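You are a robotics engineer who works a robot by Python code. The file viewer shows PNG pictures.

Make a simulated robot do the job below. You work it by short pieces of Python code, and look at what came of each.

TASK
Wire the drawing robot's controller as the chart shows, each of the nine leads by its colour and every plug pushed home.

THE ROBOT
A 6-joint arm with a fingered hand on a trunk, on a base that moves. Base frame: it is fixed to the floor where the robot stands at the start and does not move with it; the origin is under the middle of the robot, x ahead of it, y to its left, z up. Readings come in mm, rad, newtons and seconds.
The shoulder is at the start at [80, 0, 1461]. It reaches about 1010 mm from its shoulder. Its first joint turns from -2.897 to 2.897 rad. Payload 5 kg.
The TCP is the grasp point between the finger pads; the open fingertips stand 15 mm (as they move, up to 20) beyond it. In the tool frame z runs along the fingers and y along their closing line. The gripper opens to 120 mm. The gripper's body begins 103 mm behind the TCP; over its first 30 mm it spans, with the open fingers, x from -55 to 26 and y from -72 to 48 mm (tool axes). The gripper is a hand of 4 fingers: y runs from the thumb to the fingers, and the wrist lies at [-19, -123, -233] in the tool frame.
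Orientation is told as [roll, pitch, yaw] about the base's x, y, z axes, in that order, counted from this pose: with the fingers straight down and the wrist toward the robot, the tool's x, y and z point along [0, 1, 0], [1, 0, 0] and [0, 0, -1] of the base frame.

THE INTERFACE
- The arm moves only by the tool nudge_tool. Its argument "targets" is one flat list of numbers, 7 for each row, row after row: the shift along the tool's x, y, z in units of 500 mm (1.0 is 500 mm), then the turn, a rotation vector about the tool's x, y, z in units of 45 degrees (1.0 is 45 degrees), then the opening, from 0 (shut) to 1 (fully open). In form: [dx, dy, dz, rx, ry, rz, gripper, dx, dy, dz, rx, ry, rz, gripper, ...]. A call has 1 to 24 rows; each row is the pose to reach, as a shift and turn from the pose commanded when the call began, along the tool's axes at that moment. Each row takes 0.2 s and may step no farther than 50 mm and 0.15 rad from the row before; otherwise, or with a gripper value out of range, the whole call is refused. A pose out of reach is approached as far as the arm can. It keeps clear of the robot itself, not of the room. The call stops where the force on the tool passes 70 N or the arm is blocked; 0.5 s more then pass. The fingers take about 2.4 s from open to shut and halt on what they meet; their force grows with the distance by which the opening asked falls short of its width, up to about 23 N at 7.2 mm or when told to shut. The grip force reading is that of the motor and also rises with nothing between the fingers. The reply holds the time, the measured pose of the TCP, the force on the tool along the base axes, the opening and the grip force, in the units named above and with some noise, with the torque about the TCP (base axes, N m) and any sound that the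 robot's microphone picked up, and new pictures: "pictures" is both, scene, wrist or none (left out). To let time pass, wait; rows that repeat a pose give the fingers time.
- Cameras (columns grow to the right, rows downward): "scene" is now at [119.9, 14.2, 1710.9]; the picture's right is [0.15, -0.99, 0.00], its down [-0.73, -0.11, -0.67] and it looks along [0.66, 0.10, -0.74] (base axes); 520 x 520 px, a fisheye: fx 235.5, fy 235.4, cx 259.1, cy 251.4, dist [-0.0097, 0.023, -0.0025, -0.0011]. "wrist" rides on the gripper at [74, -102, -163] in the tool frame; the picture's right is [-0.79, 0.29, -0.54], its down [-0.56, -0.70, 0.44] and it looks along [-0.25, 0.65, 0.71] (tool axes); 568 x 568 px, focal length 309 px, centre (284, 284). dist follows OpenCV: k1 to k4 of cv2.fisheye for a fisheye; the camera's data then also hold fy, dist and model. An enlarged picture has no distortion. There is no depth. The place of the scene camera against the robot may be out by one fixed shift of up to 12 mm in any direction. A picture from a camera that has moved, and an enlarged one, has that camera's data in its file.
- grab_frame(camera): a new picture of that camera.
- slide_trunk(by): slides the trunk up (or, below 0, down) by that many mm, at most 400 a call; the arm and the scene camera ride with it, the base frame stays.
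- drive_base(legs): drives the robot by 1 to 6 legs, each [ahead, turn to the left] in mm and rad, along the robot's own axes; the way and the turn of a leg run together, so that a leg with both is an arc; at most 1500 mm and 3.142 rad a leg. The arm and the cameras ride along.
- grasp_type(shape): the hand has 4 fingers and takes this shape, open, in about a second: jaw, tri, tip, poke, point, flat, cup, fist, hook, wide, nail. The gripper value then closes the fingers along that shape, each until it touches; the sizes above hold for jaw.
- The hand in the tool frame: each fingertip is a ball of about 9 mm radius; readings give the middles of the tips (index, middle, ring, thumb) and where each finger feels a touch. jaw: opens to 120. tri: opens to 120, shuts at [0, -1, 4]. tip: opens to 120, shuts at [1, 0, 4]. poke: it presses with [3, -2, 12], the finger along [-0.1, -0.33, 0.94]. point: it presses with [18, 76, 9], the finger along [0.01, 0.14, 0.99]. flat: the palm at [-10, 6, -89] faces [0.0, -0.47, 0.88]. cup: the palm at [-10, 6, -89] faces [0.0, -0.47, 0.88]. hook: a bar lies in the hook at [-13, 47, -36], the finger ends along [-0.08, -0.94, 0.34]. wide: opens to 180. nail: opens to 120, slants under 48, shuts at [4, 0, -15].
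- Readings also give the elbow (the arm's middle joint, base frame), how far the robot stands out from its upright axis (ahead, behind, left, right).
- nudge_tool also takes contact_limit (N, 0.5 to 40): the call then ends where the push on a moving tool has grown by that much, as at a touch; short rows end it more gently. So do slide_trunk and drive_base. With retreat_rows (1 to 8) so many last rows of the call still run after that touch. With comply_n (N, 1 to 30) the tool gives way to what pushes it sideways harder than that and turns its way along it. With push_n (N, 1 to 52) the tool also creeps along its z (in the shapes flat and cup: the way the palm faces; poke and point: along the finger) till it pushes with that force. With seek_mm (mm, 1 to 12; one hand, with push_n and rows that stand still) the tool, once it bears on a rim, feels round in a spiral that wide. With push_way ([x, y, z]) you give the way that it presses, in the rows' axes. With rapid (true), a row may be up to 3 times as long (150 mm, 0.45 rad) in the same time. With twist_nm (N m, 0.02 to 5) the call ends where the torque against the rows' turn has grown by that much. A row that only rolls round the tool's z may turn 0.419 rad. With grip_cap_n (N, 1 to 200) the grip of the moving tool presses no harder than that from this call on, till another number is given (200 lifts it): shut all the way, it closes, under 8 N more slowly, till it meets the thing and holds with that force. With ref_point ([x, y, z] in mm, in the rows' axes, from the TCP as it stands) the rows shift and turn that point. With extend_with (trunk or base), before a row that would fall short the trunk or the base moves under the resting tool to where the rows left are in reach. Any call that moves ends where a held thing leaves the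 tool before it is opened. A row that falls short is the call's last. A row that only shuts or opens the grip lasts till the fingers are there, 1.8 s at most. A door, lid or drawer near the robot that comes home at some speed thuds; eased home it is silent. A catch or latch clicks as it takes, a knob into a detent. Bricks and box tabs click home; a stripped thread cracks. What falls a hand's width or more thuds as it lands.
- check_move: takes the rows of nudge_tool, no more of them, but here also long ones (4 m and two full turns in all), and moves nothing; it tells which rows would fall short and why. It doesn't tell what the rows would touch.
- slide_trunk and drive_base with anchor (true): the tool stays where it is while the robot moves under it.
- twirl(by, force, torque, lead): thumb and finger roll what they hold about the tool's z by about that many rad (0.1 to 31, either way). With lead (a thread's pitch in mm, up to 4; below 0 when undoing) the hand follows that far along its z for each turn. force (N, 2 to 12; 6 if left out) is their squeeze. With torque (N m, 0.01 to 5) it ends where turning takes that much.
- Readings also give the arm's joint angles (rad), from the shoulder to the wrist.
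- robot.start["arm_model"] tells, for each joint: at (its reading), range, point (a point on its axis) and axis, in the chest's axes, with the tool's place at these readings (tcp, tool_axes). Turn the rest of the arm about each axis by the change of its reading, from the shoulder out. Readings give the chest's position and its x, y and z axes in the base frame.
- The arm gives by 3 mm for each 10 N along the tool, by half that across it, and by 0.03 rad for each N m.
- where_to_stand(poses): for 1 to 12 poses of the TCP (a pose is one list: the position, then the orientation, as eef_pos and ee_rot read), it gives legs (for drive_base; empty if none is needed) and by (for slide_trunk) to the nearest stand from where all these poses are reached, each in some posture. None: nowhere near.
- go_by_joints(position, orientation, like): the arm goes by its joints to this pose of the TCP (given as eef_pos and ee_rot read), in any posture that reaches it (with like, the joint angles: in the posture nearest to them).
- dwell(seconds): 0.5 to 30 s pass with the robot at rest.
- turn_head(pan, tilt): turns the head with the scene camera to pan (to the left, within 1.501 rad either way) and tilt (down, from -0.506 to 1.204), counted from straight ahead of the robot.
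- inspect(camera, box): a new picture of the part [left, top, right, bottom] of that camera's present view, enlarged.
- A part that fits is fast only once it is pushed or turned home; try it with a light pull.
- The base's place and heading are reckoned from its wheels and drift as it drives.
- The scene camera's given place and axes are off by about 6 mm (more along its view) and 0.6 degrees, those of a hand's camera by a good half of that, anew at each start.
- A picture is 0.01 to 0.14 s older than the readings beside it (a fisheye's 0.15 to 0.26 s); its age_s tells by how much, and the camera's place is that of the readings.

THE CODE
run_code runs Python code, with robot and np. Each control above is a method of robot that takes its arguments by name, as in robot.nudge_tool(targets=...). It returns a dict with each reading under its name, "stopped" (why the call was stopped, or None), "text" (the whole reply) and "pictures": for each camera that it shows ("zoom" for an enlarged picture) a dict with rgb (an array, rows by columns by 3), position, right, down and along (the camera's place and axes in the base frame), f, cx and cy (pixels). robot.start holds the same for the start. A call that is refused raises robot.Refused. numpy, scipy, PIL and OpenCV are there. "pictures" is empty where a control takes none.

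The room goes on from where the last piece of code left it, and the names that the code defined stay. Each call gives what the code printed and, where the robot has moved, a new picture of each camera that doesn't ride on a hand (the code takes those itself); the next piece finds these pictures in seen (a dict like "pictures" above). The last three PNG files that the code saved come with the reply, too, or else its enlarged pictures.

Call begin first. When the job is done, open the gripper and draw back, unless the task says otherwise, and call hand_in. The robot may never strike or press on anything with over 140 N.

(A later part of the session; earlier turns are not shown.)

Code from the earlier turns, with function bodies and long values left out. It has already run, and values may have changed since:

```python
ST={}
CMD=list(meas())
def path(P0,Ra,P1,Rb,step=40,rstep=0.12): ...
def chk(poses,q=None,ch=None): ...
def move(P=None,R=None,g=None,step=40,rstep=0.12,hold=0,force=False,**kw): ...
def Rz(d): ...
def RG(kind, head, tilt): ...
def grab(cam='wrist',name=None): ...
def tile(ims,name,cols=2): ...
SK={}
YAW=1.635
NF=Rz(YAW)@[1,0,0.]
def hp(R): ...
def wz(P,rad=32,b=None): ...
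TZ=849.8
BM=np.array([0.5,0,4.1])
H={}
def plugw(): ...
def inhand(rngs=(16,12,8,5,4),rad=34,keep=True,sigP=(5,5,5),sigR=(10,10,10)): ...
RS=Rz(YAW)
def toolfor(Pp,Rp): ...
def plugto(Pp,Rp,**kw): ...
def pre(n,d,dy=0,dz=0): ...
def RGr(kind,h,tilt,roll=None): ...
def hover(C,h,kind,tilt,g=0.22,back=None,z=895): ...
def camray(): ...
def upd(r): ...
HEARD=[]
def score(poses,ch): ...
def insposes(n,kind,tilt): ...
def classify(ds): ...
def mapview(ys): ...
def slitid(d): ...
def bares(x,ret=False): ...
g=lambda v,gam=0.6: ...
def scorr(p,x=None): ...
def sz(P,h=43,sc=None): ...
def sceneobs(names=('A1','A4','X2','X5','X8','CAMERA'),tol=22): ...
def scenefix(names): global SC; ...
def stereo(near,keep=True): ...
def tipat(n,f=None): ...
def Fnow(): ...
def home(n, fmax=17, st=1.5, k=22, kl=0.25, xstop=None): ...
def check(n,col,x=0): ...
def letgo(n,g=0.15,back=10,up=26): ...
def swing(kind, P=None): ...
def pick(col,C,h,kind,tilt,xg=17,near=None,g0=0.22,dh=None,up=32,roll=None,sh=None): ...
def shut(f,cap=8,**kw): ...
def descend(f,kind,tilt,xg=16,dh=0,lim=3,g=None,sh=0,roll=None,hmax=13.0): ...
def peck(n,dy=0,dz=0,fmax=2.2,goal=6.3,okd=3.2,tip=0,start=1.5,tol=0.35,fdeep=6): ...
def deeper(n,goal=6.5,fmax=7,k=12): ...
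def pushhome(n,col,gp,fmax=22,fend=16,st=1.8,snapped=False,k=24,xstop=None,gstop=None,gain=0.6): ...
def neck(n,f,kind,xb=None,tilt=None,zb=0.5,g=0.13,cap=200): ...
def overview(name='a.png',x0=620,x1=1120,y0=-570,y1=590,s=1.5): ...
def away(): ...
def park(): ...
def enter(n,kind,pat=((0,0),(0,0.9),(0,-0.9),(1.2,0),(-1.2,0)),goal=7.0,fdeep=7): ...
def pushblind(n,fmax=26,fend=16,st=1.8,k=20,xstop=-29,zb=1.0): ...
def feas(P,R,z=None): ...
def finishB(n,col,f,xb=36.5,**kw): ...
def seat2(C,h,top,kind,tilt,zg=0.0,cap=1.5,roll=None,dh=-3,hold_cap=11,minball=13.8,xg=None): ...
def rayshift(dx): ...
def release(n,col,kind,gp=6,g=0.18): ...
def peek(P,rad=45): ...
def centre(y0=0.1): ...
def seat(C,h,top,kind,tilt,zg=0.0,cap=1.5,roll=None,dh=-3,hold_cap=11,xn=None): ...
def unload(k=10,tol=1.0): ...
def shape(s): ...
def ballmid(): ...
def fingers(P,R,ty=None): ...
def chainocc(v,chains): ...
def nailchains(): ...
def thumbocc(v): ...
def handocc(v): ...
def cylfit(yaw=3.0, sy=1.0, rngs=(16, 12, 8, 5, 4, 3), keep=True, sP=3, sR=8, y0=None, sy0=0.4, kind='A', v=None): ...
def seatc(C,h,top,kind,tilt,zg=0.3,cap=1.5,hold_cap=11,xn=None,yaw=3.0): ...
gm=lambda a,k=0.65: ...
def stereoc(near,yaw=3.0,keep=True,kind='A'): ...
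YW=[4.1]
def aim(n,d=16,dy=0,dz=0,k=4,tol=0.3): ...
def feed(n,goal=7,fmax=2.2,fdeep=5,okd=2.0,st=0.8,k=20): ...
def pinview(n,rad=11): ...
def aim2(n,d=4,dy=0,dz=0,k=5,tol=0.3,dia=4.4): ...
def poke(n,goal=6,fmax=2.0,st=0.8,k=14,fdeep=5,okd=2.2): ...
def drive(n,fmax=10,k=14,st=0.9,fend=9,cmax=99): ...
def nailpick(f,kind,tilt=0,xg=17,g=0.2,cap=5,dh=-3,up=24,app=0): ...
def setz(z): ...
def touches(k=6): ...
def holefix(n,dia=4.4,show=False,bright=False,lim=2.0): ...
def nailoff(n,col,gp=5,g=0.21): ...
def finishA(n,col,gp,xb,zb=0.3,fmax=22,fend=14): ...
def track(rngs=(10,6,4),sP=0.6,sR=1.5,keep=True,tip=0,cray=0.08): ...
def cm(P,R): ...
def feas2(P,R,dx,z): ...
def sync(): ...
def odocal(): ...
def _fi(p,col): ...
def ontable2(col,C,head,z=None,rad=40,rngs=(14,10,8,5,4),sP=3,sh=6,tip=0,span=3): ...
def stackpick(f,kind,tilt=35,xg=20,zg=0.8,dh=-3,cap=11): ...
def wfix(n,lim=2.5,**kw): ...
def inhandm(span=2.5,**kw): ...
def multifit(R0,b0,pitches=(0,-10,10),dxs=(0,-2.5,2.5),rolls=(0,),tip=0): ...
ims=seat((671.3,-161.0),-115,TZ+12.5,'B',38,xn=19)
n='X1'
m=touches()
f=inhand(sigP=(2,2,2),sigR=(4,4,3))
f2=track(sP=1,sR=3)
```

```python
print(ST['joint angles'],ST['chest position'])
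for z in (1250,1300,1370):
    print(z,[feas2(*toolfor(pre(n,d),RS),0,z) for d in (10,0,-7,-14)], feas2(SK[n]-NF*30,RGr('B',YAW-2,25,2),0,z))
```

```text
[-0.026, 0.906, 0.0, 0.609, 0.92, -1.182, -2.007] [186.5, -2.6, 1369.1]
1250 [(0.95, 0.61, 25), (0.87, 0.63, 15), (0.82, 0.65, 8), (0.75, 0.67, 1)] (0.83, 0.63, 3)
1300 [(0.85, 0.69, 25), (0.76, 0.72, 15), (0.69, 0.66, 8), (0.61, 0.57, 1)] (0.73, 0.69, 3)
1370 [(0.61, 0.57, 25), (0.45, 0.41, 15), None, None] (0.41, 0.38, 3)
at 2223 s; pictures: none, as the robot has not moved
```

```python
plugto(pre(n,30,0,6),RS,step=6,hold=2)
r=upd(robot.slide_trunk(by=-75,anchor=True)); print(r['stopped'],r['chest position'],r['joint angles'],r['elbow']); sync()
plugto(pre(n,12),RS,step=5,hold=3); sync(); wfix(n); f2=track(sP=1,sR=3); print(tipat(n),hp(RS.T@plugw()[1]),Fnow(),H['R'].T@(BM-H['P']))
ok,f=peck(n,0,0,okd=1.0,goal=6.8,fdeep=6.5,fmax=2.2); print(ok); tile([f2['im'],f['im']],'a.png')
```

```text
None [186.2, -0.9, 1297.4] [-0.03, 0.824, 0.0, 1.011, 0.838, -1.384, -1.752] [591.3, 8.2, 1047.4]
fix [-0.87 -0.53 -0.92] [-0.67  0.43  0.74] 9 [] res 0.08 0.3
[-14.48  -0.7   -0.83] [ 0.1  0.3 -0.4] [ 0.1  -0.27 -0.01] [-20.25  -1.     0.46]
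peck 0 0 start [-0.94  0.03 -0.18] [ 0.2 -0.3  0.5]
   cmd 0.1 tip [ 0.07  0.15 -0.49] slip [-0.   0.  -0.  -0.   0.2  0.1] F [-0.18 -0.2  -0.32] 40
   cmd 1.8 tip [2.01 0.24 0.66] slip [ 0.2 -0.   0.4 -1.7 -0.7  0.4] F [-0.19  0.28 -0.07] 38
   cmd 2.7 tip [2.93 0.23 0.62] slip [ 0.2 -0.   0.4 -1.6 -0.9  0.5] F [-0.5  -0.02 -0.39] 39
   cmd 3.8 tip [3.88 0.17 0.27] slip [ 0.1 -0.   0.1 -1.8  1.   0.4] F [-0.82 -0.2  -0.08] 39
   cmd 4.7 tip [ 4.74 -0.19  0.36] slip [ 0.1 -0.2 -0.  -0.2 -1.3  0.3] F [-2.2  -0.55 -0.03] 38
   cmd 5.5 tip [ 5.56 -0.52  0.6 ] slip [ 0.1 -0.2 -0.1 -1.  -1.7  0.3] F [-2.74 -0.5  -0.21] 34
   cmd 6.0 tip [ 5.72 -0.32  0.39] slip [-0.3  0.1 -0.2 -0.7 -1.8  0.2] F [-4.94 -0.2  -0.24] 34
   cmd 6.3 tip [ 5.94 -0.19  0.32] slip [-0.3  0.2 -0.2 -0.6 -2.3  0.1] F [-5.17 -0.14 -0.13] 34
   cmd 7.0 tip [6.55 0.1  0.06] slip [-0.5  0.3 -0.2 -0.7 -2.1  0.1] F [-6.5  -0.    0.11] 41
True
at 2241 s; pictures: scene, a.png
```

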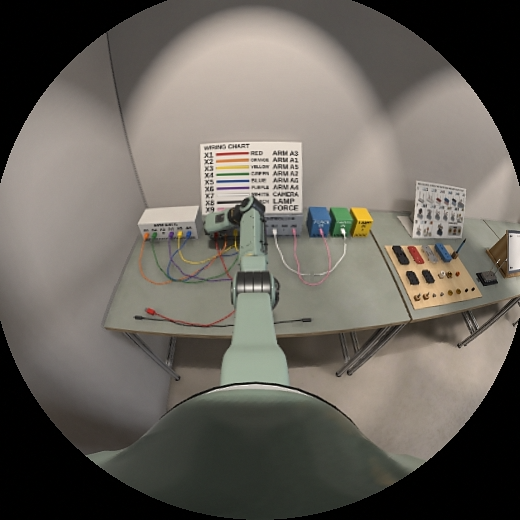

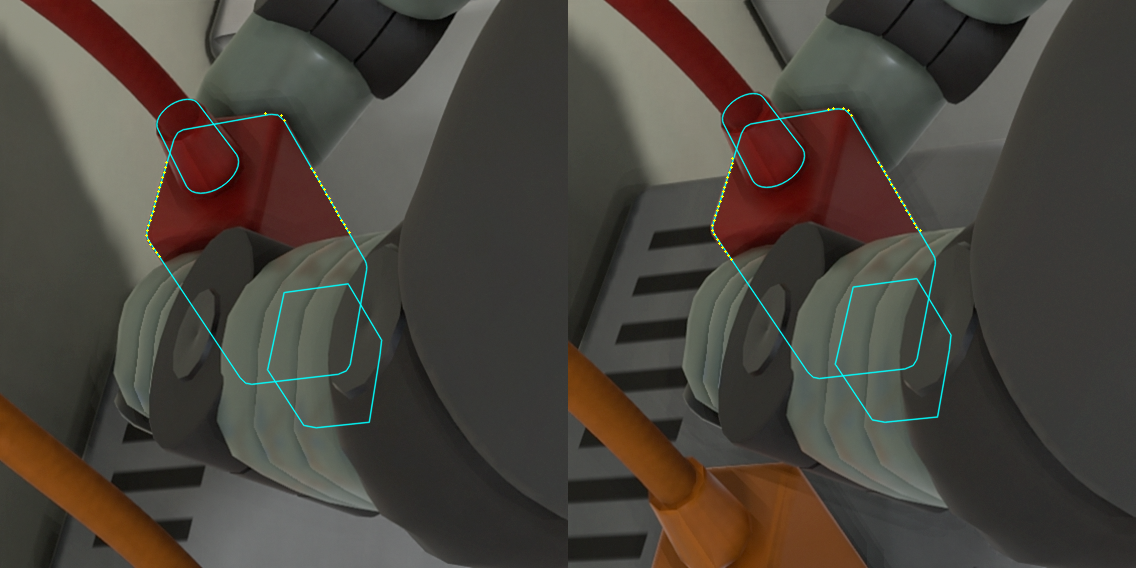

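```python
f=release(n,'red','B',6,g=0.16); tile([f['im'],gm(grab('wrist')['rgb'])],'a.png')
```

```text
unloaded [0.9, 0.05, -0.22]
open [1.4, 17.9, 5.1] [-0.8, -19.7, 2.6] [None, None, None, [-2.0, -33.4, -6.5]] [-0.68  2.12  1.1 ]
CHECK X1 red gap 6.3 [ 0.3  -0.82] [ 5.6 -1.  -1. ] 101 108
at 2248 s; pictures: scene, a.png
```

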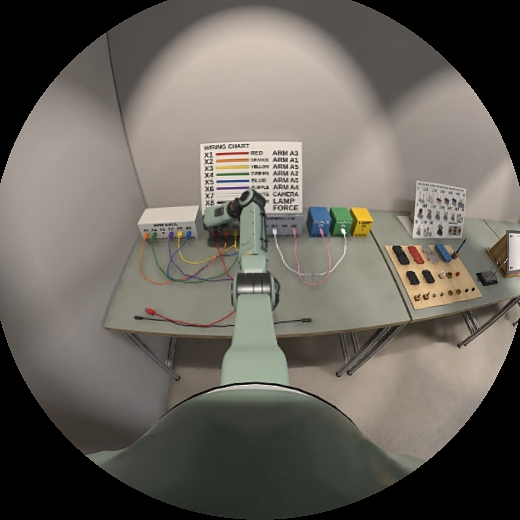

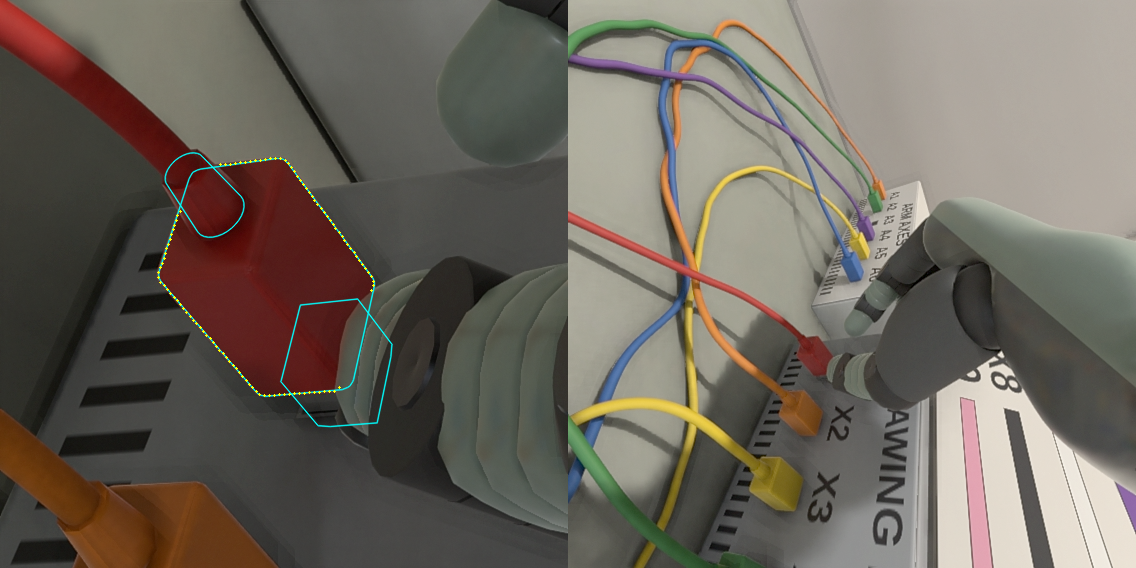

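```python
f=finishB(n,'red',f,fmax=20); tile([f['im'],gm(grab('wrist')['rgb'])],'a.png'); print(HEARD[-2:])
```

```text
neck [2.2, 8.6, 3.8] [0.6, -9.4, 2.8] [[-0.2, 5.0, 4.0], None, None, [-2.1, -3.8, 3.4]] [-0.55 -0.23  0.11] 10.2
  tips [-42.9  -0.7   0.9] F [-0.55 -0.23  0.11] [2.2 8.6 3.8] [ 0.6 -9.4  2.8]
  tips [-41.8  -0.9   1.3] F [-2.97 -0.15  0.05] [2.8 7.2 3.8] [ 1.4 -9.3  3.1]
  tips [-41.1  -0.5   1.5] F [-6.5 -0.2 -0.1] [2.8 7.2 3.8] [ 1.4 -9.3  3.1]
  tips [-40.4  -0.2   0.7] F [-8.64 -0.77  0.18] [2.8 7.2 3.8] [ 2.5 -8.9  2.6]
  tips [-39.5   0.1   0.7] F [-10.71  -0.49   0.03] [2.8 7.2 3.8] [ 2.5 -8.9  2.6]
  tips [-37.1  -0.4   0.3] F [-9.69 -0.67  0.11] [2.8 7.2 3.8] [ 2.5 -8.9  2.6]
  >> HEARD snap at 2257.8
  tips [-35.6  -0.2   0.9] F [-9.9  -0.71  0.06] [2.8 7.2 3.8] [ 2.5 -8.9  2.6]
  tips [-35.   -0.4   0.6] F [-13.39  -0.62   0.1 ] [2.8 7.2 3.8] [ 2.5 -8.9  2.6]
  tips [-35.   -0.3   0.7] F [-16.29  -1.67   0.16] [2.8 7.2 3.8] [ 2.5 -8.9  2.6]
unloaded [0.3, 0.73, 0.18]
CHECK X1 red gap -0.9 [ 0.63 -0.33] [ 0.3 -1.1 -2.5] 73 78
snapped True
[(2142.8, 'snap'), (2257.8, 'snap')]
at 2267 s; pictures: scene, a.png
```

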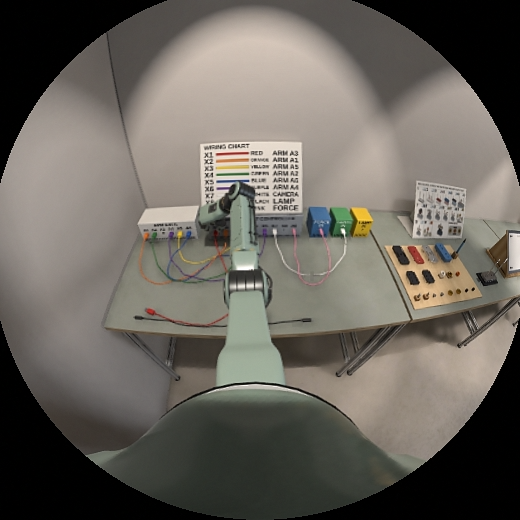

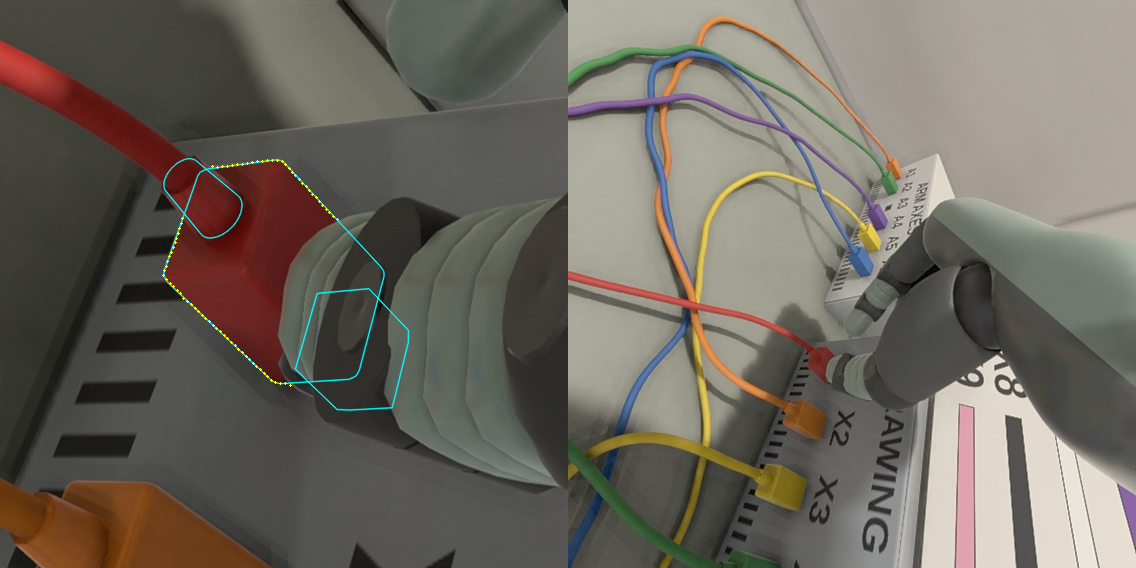

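```python
move(CMD[0]+[-30,-10,20]); away(); move([860,-300,990],RG('A',80,10),hold=2); sync()
r=upd(robot.slide_trunk(by=80)); print(r['chest position']); sync()
r=upd(robot.drive_base(legs=[[80,0]])); print(r['stopped'],r['robot x, y, heading'],r['chest position']); sync()
move([900,-330,980]); odocal(); move(CMD[0]+[-30,0,30]); park(); overview();
```

```text
[187.2, -1.5, 1372.1]
None [263.7, -2.8, 0.001] [263.7, -1.8, 1372.3]
fix [0.41 0.41 0.33] [-0.27 -0.05  0.38] 6 [] res 0.06 0.11
fix [ 0.49  1.   -0.98] [-0.82  0.    1.6 ] 12 [] res 0.03 0.11
fix [-1.47  0.51 -0.46] [-1.04  0.08  1.57] 3 [] res 0.06 0.13
[array([ 0.8 ,  1.35, -0.21]), np.float64(0.08216428872945628)]
at 2294 s; pictures: scene, a.png
```

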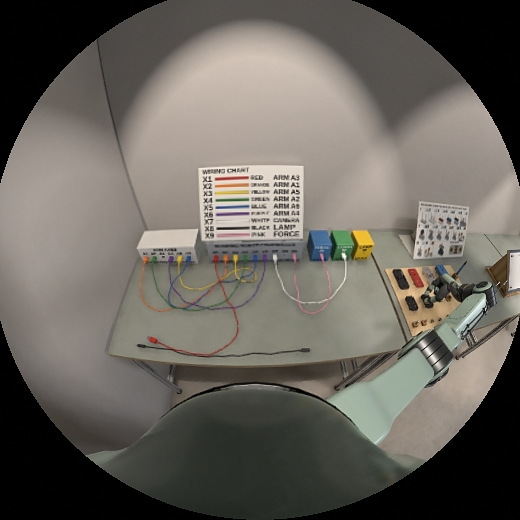

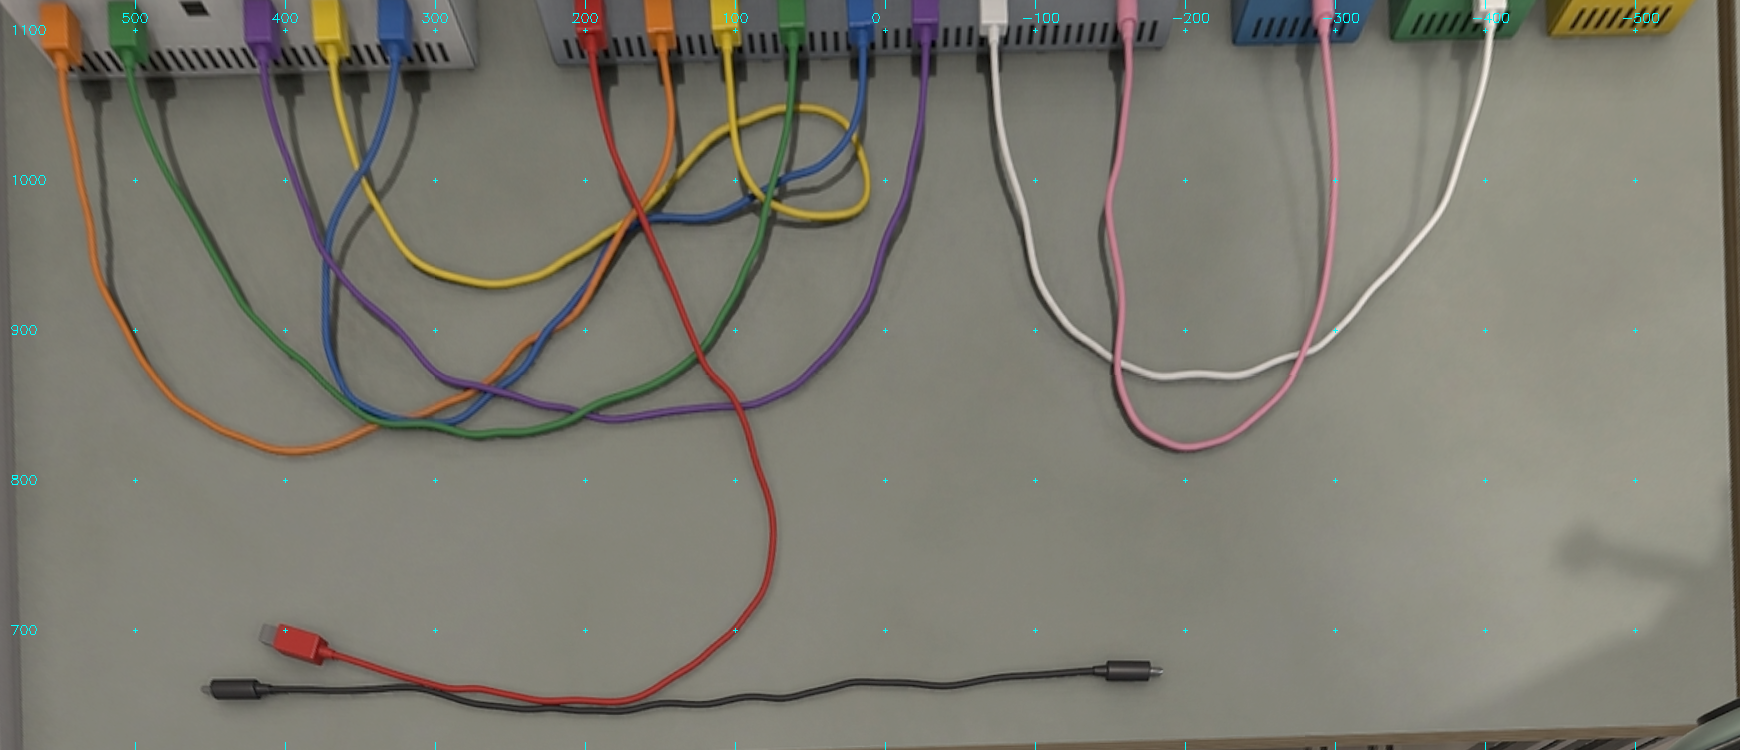

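```python
for z in (1370,1440,1500):
    print(z,[feas2([692,391,863],RGr('B',h,t),0,z) for h,t in((70,30),(70,20),(60,38))],[feas2([661,434,868],RGr('B',h,38),0,z) for h in(50,60,70)])
print(chk(path(CMD[0],CMD[1],np.array([850,100,990.]),RG('A',90,0),40,.12)))
```

```text
1370 [(1.55, 0.13, 8), (1.46, 0.04, 8), (1.7, 0.33, 9)] [(1.82, 0.54, 14), (1.73, 0.4, 14), (1.62, 0.28, 14)]
1440 [(1.37, 0.25, 8), (1.29, 0.18, 8), (1.52, 0.45, 9)] [(1.64, 0.67, 14), (1.55, 0.53, 14), (1.44, 0.39, 14)]
1500 [(1.18, 0.38, 8), (1.09, 0.31, 8), (1.33, 0.55, 9)] [(1.46, 0.79, 14), (1.36, 0.64, 14), (1.25, 0.5, 14)]
{'q': array([-0.21,  0.26,  2.18, -0.13, -1.8 ,  0.14]), 'margin': 0.2, 'clear': (108, 'table', 'L1'), 'jump': np.float64(0.33), 'err': np.float64(0.0001)}
at 2294 s; pictures: none, as the robot has not moved
```

```python
move([850,-100,990],RG('A',90,0),hold=1); r=upd(robot.slide_trunk(by=120)); print(r['chest position']); sync()
move([820,200,980],RG('B',-40,20)); move([780,330,960],RG('B',20,30)); move([720,380,930],RG('B',60,30),g=0.22,hold=1)
r=hover((661,434),70,'B',32,z=895); print(r['stopped'],ST['joint angles'])
fb=ontable2('black',(661,434),90); v1=wz([661,434,TZ+6],32)
tile([fb['im'],gm(v1['rgb'],0.6),gm(grab('wrist')['rgb'])],'a.png',3)
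```

```text
[266.4, -0.8, 1491.5]
None [-0.632, 0.316, 0.0, 1.306, 0.869, -1.602, -2.299]
black centre [660.22 432.   855.88] hpr [90.4  0.2 -0. ] fit 63 89 0.6
at 2307 s; pictures: scene, a.png
```

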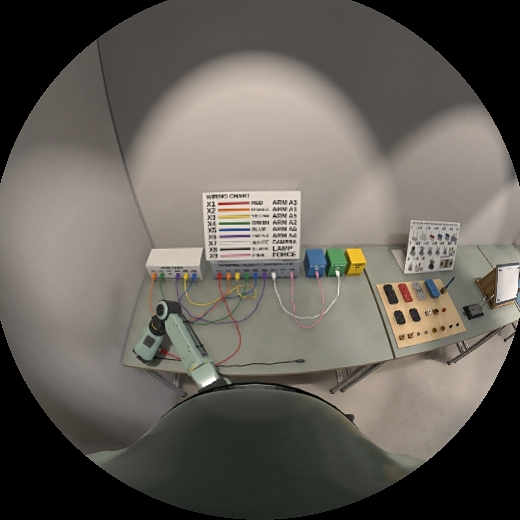

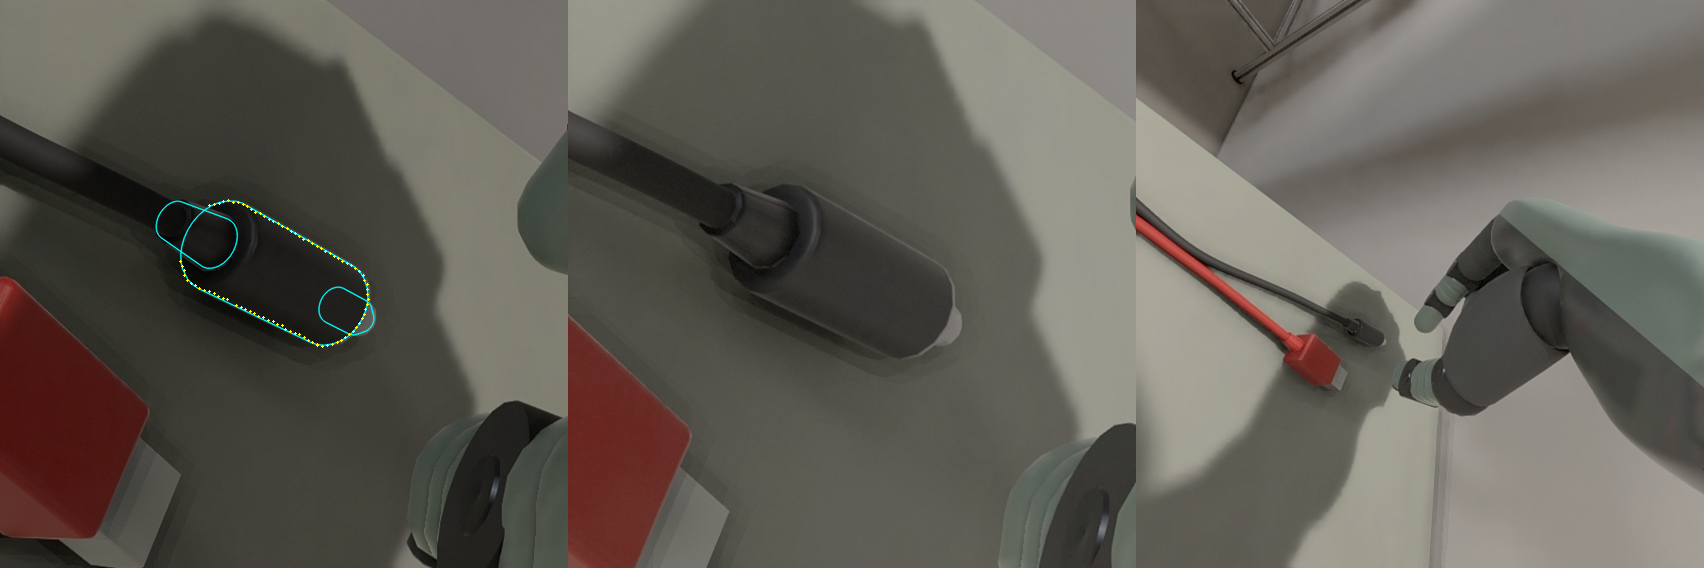

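```python
YW[0]=None
ims=pick('red',(692,390),73,'B',32,xg=19,near=None,up=28,g0=0.21); tile(ims+[gm(grab('wrist')['rgb'])],'a.png',3); print(ST['joint angles'])
```

```text
red centre [687.99 389.48 856.79] hpr [73.8 -0.2 -0.4] fit 120 134 0.33 to face 383.9
STOPPED: stopped in row 5: the force on the tool changed by as much a
ball height 12.7 touch [[4.1, 25.0, 15.7], None, None, [4.0, -25.5, 14.7]] F [0.2, 0.4, 0.8]
gap 10.0 gf 7.8 tips [2.4, 14.0, 4.0] [-0.3, -17.0, 4.0] touch [[3.6, 8.4, 7.7], None, None, [-0.6, -10.2, 3.9]]
lifted 9.9 [[1.4, 6.3, 5.3], None, None, [-0.1, -10.8, 4.2]]
in hand: hpr [74.1  0.2 -2.8] ball in plug [-20.1    0.74   5.99] change [ 0.1  -2.14 -0.25 -2.4  -0.42  0.23] fit 53 57 0.31
[-0.513, 0.269, 0.0, 1.382, 0.85, -1.714, -2.375]
at 2315 s; pictures: scene, a.png
```

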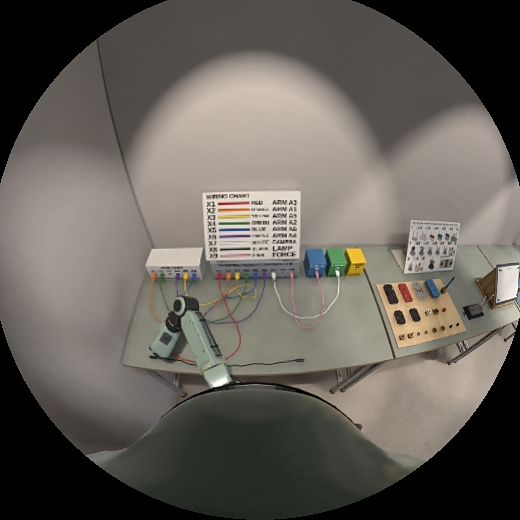

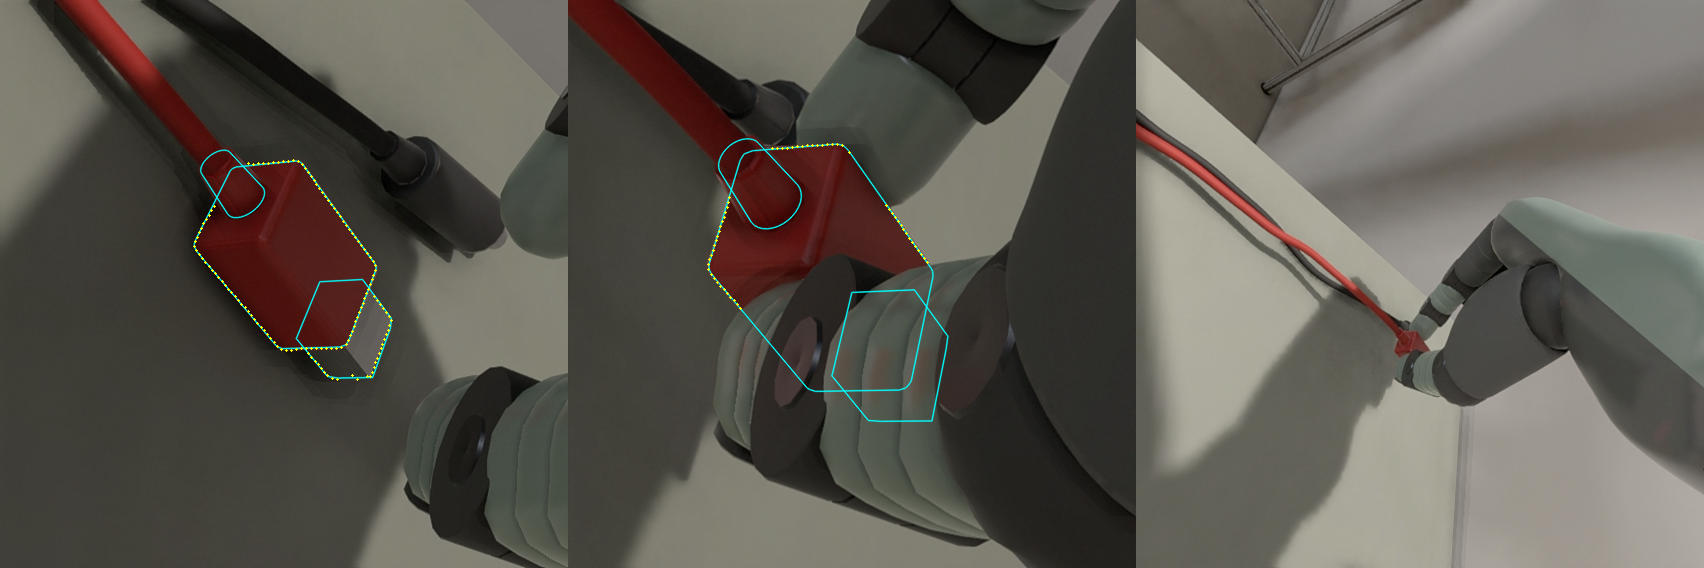

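```python
ims=seat((660.0,432.0),72,TZ+12.5,'B',38,xn=19); tile(ims,'a.png',3)
```

```text
STOPPED: stopped in row 6: the force on the tool changed by as much a
rest 0.2 [0.4, 0.5, 1.2]
in hand: hpr [69.9  0.4  0.3] ball in plug [-18.1    1.67   4.59] change [-2.02 -1.04  1.41  0.33 -0.38 -1.91] fit 52 59 0.16
slid 7.7 1.1 [-0.6, -0.4, 0.6]
tight 6.4 4.8 [0.3, -0.1, -0.4]
in hand: hpr [68.9  4.6 -5.7] ball in plug [-19.32   1.17  -0.24] change [ 0.58 -0.11  0.95 -5.82 -4.41 -3.36] fit 39 39 0.2
6.4 5.1 [0.7  0.67 0.51 0.86 1.13 1.65]
at 2326 s; pictures: scene, a.png
```

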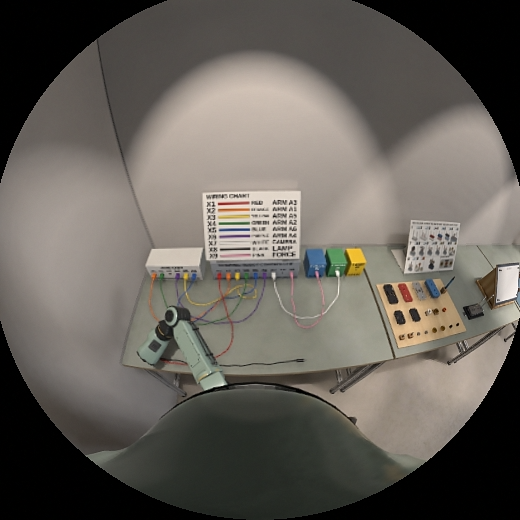

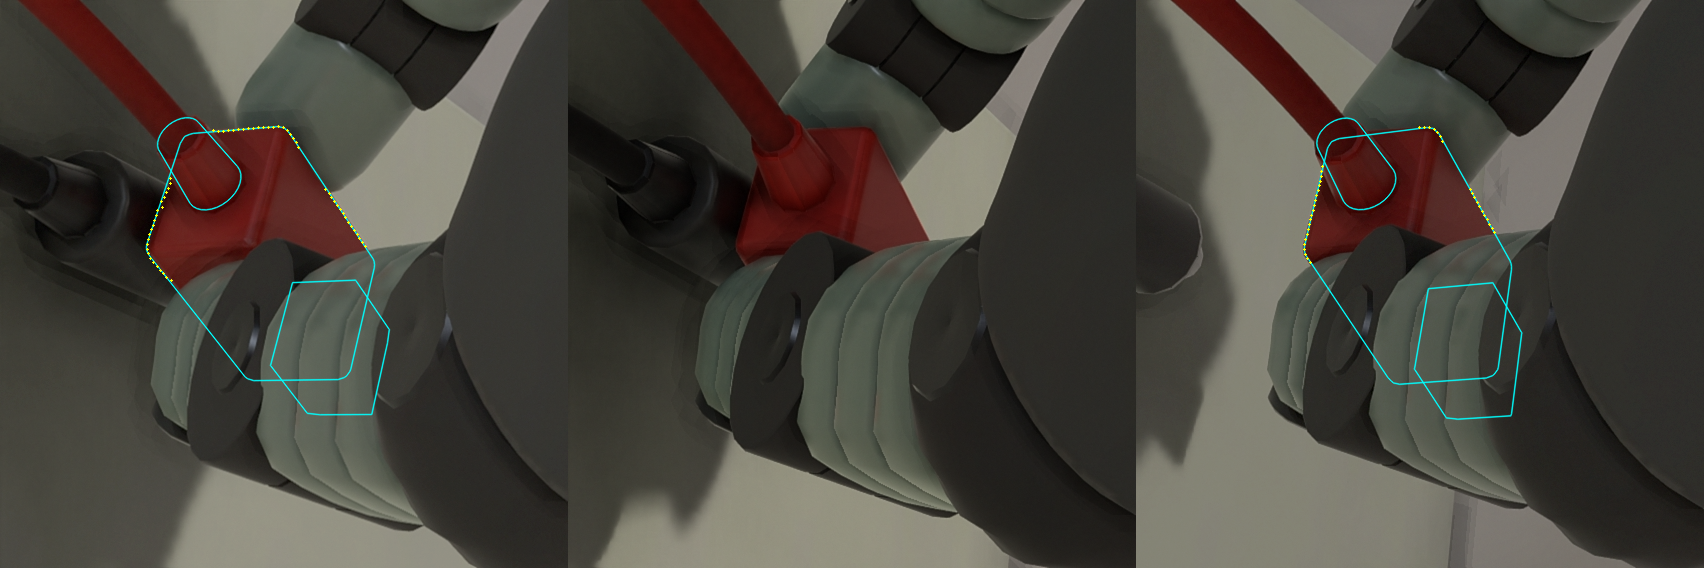

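```python
print(ST['fingertips'],ST.get('touch'))
plugto([700,425,925],Rz(62),step=15,rstep=0.08)
plugto([860,420,950],Rz(30),step=18,rstep=0.08,hold=1)
r=upd(robot.slide_trunk(by=-160,anchor=True)); print(r['stopped'],r['chest position'],r['joint angles']); sync()
n='A3'; print([feas2(*toolfor(pre(n,d),RS),0,ST['chest position'][2]) for d in (10,0,-7,-14)])
plugto([1010,430,940],Rz(2),step=18,rstep=0.08,hold=2); sync()
f=inhand(); overview(); tile([f['im'],gm(grab('wrist')['rgb'])],'b.png',2); print(ST['finger_gap'],ST.get('touch'),ST['joint angles'])
```

```text
[[1.6, 11.6, 4.6], [-11.8, -3.6, -66.1], [-33.4, -5.7, -75.6], [-0.3, -15.4, 4.1]] [[1.9, 7.1, 5.5], None, None, [1.6, -9.9, 4.1]]
None [267.2, -2.0, 1334.0] [-0.438, 0.461, 0.0, 1.677, 0.82, -1.559, -1.567]
[(1.07, 1.02, 26), (1.02, 0.98, 16), (0.97, 0.94, 9), (0.93, 0.89, 2)]
in hand: hpr [ 3.7  0.8 -0.1] ball in plug [-19.21   0.09   0.16] change [-0.11  1.23 -0.3   0.06 -1.04  1.57] fit 49 52 0.28
5.7 [[1.9, 8.1, 5.8], None, None, [1.1, -9.2, 4.0]] [-0.473, 0.639, 0.0, 1.33, 0.51, -1.143, -1.3]
at 2335 s; pictures: scene, a.png, b.png
```

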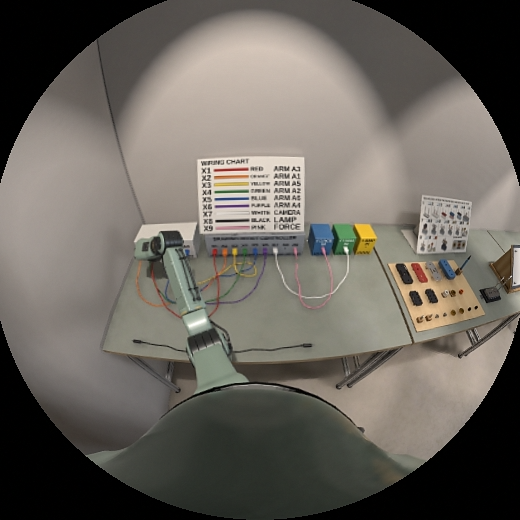

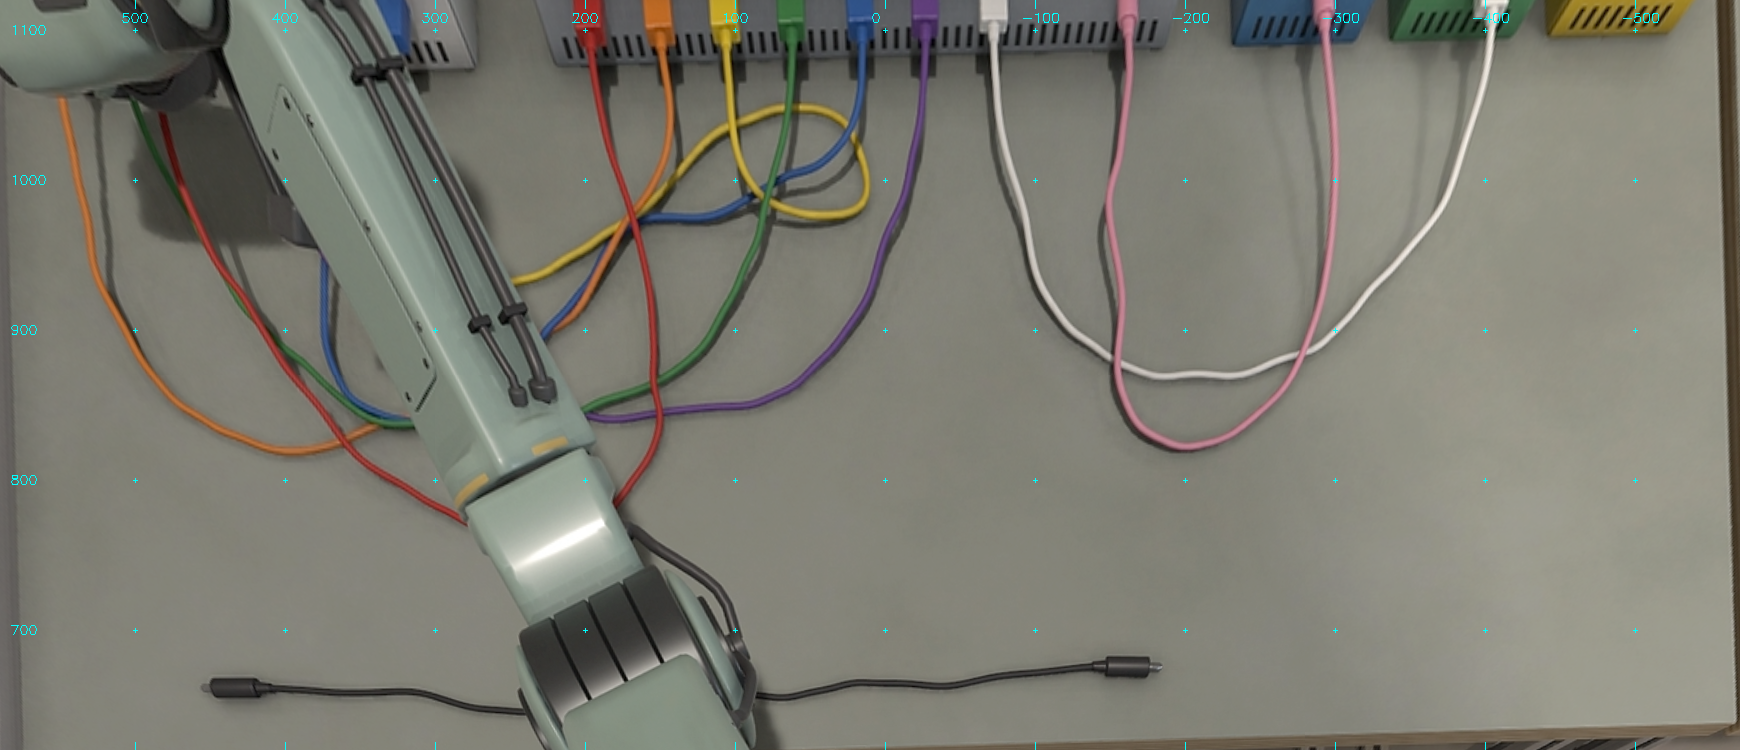

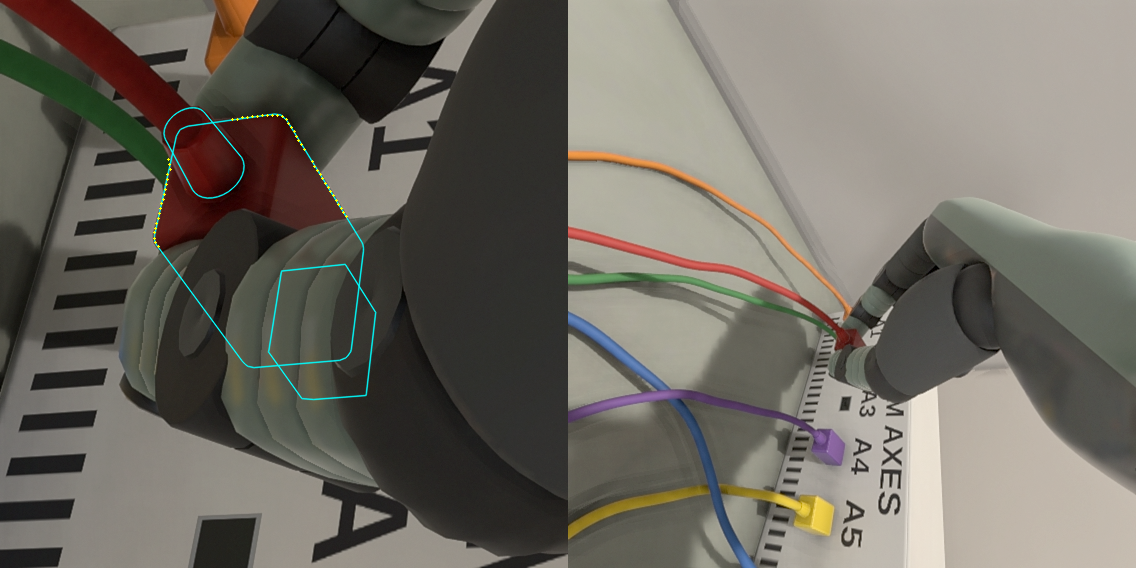

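```python
YW[0]=None
plugto(pre(n,24,0,14),RS,step=10,rstep=0.06); plugto(pre(n,22),RS,step=6,hold=3,contact_limit=4); sync(); wfix(n); m=touches(); f=inhand(sigP=(2,2,2),sigR=(4,4,3)); centre(-(m[1]+m[4])/2-0.3); YW[0]=float(np.degrees(np.arcsin(-H['R'][1,0]))); print(YW)
plugto(pre(n,10),RS,step=5,hold=3); sync(); wfix(n); f2=track(sP=1,sR=3); print(tipat(n),hp(RS.T@plugw()[1]),Fnow())
tile([f['im'],f2['im'],gm(grab('wrist')['rgb'])],'a.png',3)
```

```text
fix [-0.26 -1.18 -0.64] [-0.31  0.31 -0.23] 8 [] res 0.04 0.15
touch [2.3 7.8 5. ] [ 0.9 -9.3  4.1] tips [ 2.4 11.8  6.3] [  0.2 -14.8   4. ] gf 5.0 6
in hand: hpr [-0.5  1.6 -0.7] ball in plug [-19.13   0.42  -0.05] change [-0.11 -0.55  0.35 -0.69 -1.46 -2.43] fit 49 52 0.27
centred by -0.0 [-19.1    0.44  -0.07]
[0.356919311838323]
fix [-0.19 -0.41 -0.65] [-0.17  0.27 -0.15] 9 [] res 0.04 0.07
[-9.08 -0.85 -0.78] [-0.6  0.1  0.1] [-0.41 -0.69 -0.04]
at 2342 s; pictures: scene, a.png
```

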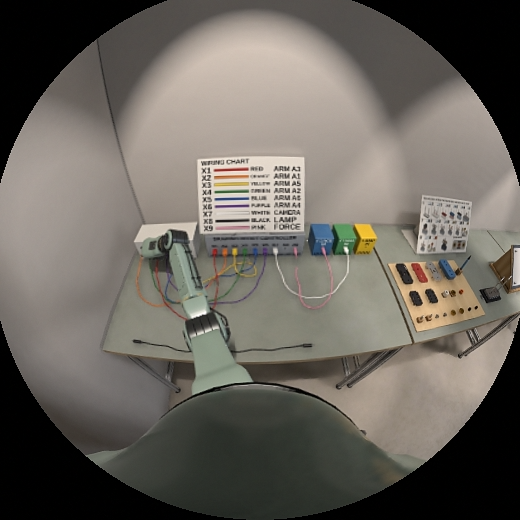

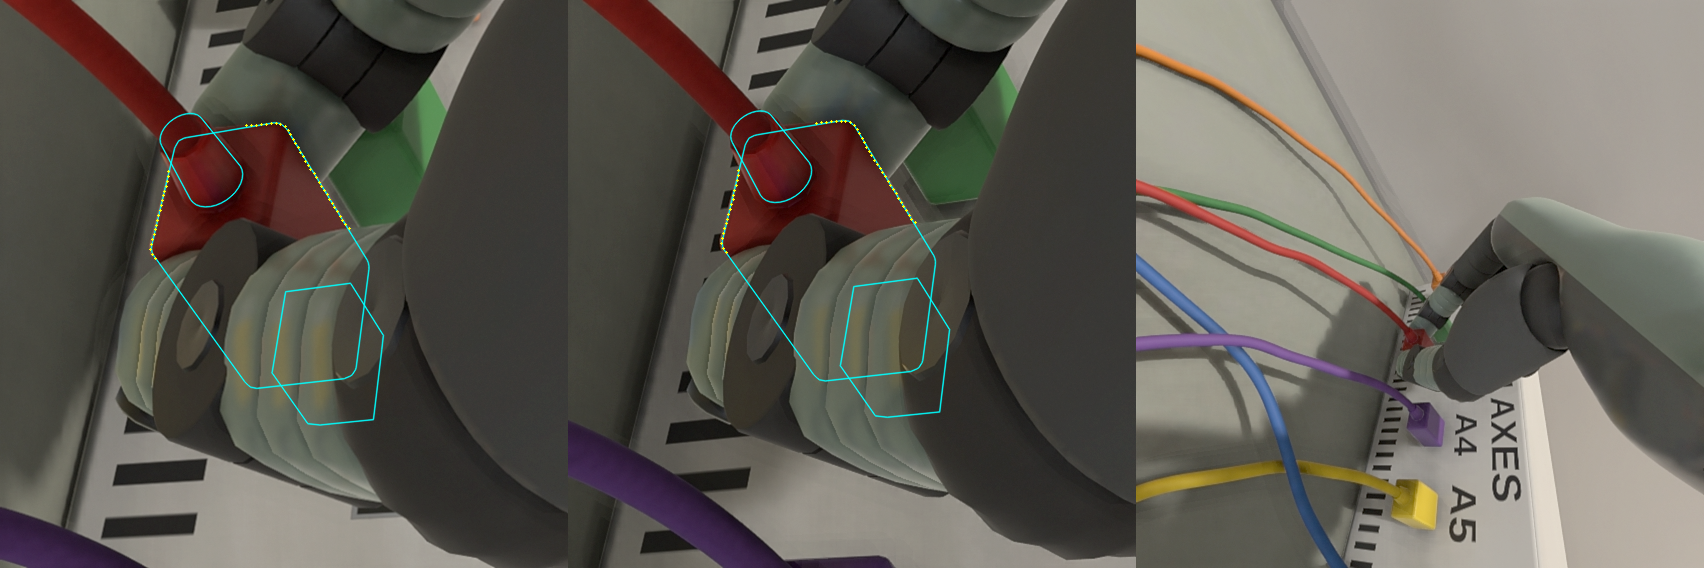

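```python
ys=[]
for i in range(3):
    f=inhand(sigP=(2,2,2),sigR=(4,4,4),keep=False); ys.append(np.degrees(np.arcsin(-(CMD[1].T@f['R'][:,0])[1])))
print(ys); YW[0]=float(np.mean(ys+[YW[0],1.5])); track(sP=1,sR=3)
ok,f=peck(n,0,0,okd=1.0,goal=6.8,fdeep=6.5,fmax=2.2); print(ok); tile([f['im']],'a.png',1)
```

```text
in hand: hpr [ 0.5  0.5 -0.2] ball in plug [-18.98   0.65  -0.21] change [-0.16 -0.24  0.17 -0.33 -0.37 -0.59] fit 48 52 0.28
in hand: hpr [ 0.4  0.5 -0.2] ball in plug [-19.02   0.61  -0.18] change [-0.11 -0.2   0.14 -0.31 -0.39 -0.61] fit 47 51 0.26
in hand: hpr [ 0.4  0.5 -0.2] ball in plug [-19.02   0.62  -0.18] change [-0.12 -0.21  0.14 -0.29 -0.38 -0.61] fit 47 51 0.25
[np.float64(1.0950283608719533), np.float64(1.109887495865594), np.float64(1.1165908141754162)]
peck 0 0 start [-1.17 -0.   -0.28] [-0.2  0.2 -0. ]
   cmd 0.0 tip [ 0.01  0.17 -0.39] slip [ 0.  -0.   0.   0.  -0.1 -0.1] F [-0.16 -0.05 -0.1 ] 47
   cmd 1.0 tip [ 1.04  0.2  -0.59] slip [ 0.  -0.  -0.   0.  -0.  -0.2] F [ 0.09  0.09 -0.31] 47
   cmd 1.3 tip [1.25 0.47 0.08] slip [-0.   0.  -0.   0.   0.  -0.1] F [ 0.15 -0.   -0.5 ] 47
   cmd 2.2 tip [ 2.05  0.52 -0.32] slip [-0.1  0.1 -0.1  0.7 -0.   0.3] F [-2.21  0.1  -0.08] 31
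   cmd 2.9 tip [ 2.51  0.46 -0.21] slip [-0.4  0.3 -0.4  0.9 -0.1  0.6] F [-2.87 -0.24 -0.23] 30
   cmd 3.3 tip [ 2.72  0.59 -0.2 ] slip [-0.5  0.3 -0.6  1.4 -0.5  0.7] F [-4.65 -0.9  -0.06] 30
   cmd 3.3 tip [2.76 0.43 0.17] slip [-0.6  0.3 -0.6  1.  -1.6  0.5] F [-5.3  -0.75 -0.39] 27
   cmd 3.7 tip [ 2.95  0.77 -0.28] slip [-0.7  0.3 -0.8  2.1 -1.2  0.7] F [-7.08 -0.86 -0.22] 31
True
at 2353 s; pictures: scene, a.png
```

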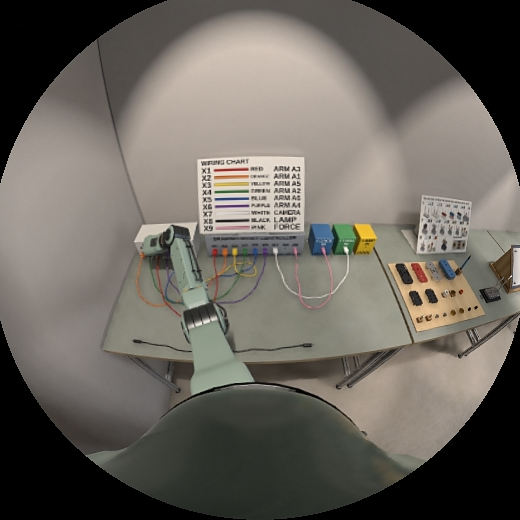

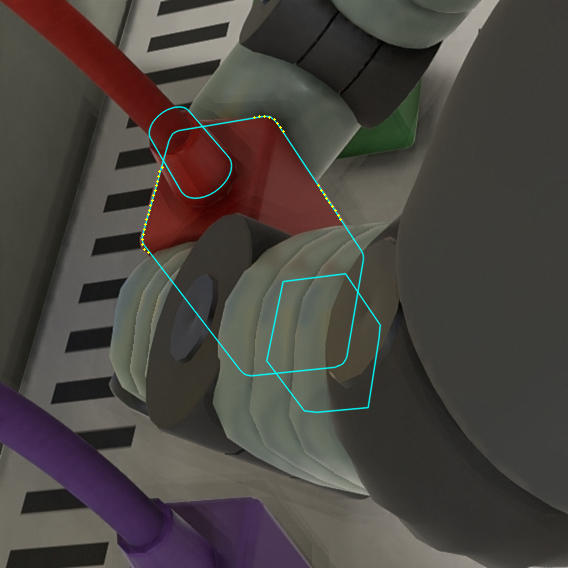

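```python
print(ST.get('touch'),RS.T@camray())
move(CMD[0]-NF*7,step=2,hold=2,force=True); sync(); wfix(n); track(sP=1,sR=3); print(H['R'].T@(BM-H['P']))
ok,f=peck(n,-0.7,0.1,okd=1.0,goal=6.8,fdeep=5,fmax=2.2); print(ok); tile([f['im']],'a.png',1)
```

```text
[[2.7, 6.9, 5.0], None, None, [1.9, -9.9, 3.2]] [ 0.73  0.56 -0.39]
fix [ 0.13 -1.15 -0.76] [ 0.07  0.24 -0.82] 12 [] res 0.03 0.07
[-19.03   0.08  -0.36]
peck -0.7 0.1 start [-1.57 -1.13  0.35] [-0.2 -0.7 -1.4]
   cmd -0.7 tip [-0.71 -0.41  0.61] slip [-0.   0.  -0.  -0.   0.1  0.1] F [ 0.01  0.07 -0.3 ] 39
   cmd 0.5 tip [ 0.45 -0.24  0.2 ] slip [-0.   0.  -0.  -0.   0.2  0.2] F [-0.16  0.24 -0.47] 39
   cmd 1.3 tip [ 1.19 -0.06 -0.1 ] slip [-0.1  0.1 -0.1 -0.   0.3  0.3] F [-0.96 -0.19 -0.32] 39
   cmd 2.1 tip [ 2.1  -0.15  0.05] slip [ 0.  -0.4 -0.5  1.1 -0.5  0.6] F [-2.34 -0.04  0.09] 30
   cmd 2.4 tip [ 2.56 -0.69  0.81] slip [ 0.2 -0.8 -0.6  0.9 -2.1  0.3] F [-3.37 -0.31 -0.19] 31
   cmd 2.7 tip [ 2.71 -0.51  0.82] slip [ 0.1 -0.7 -0.7  1.2 -3.2  0.3] F [-5.09 -0.72 -0.3 ] 32
True
at 2365 s; pictures: scene, a.png
```

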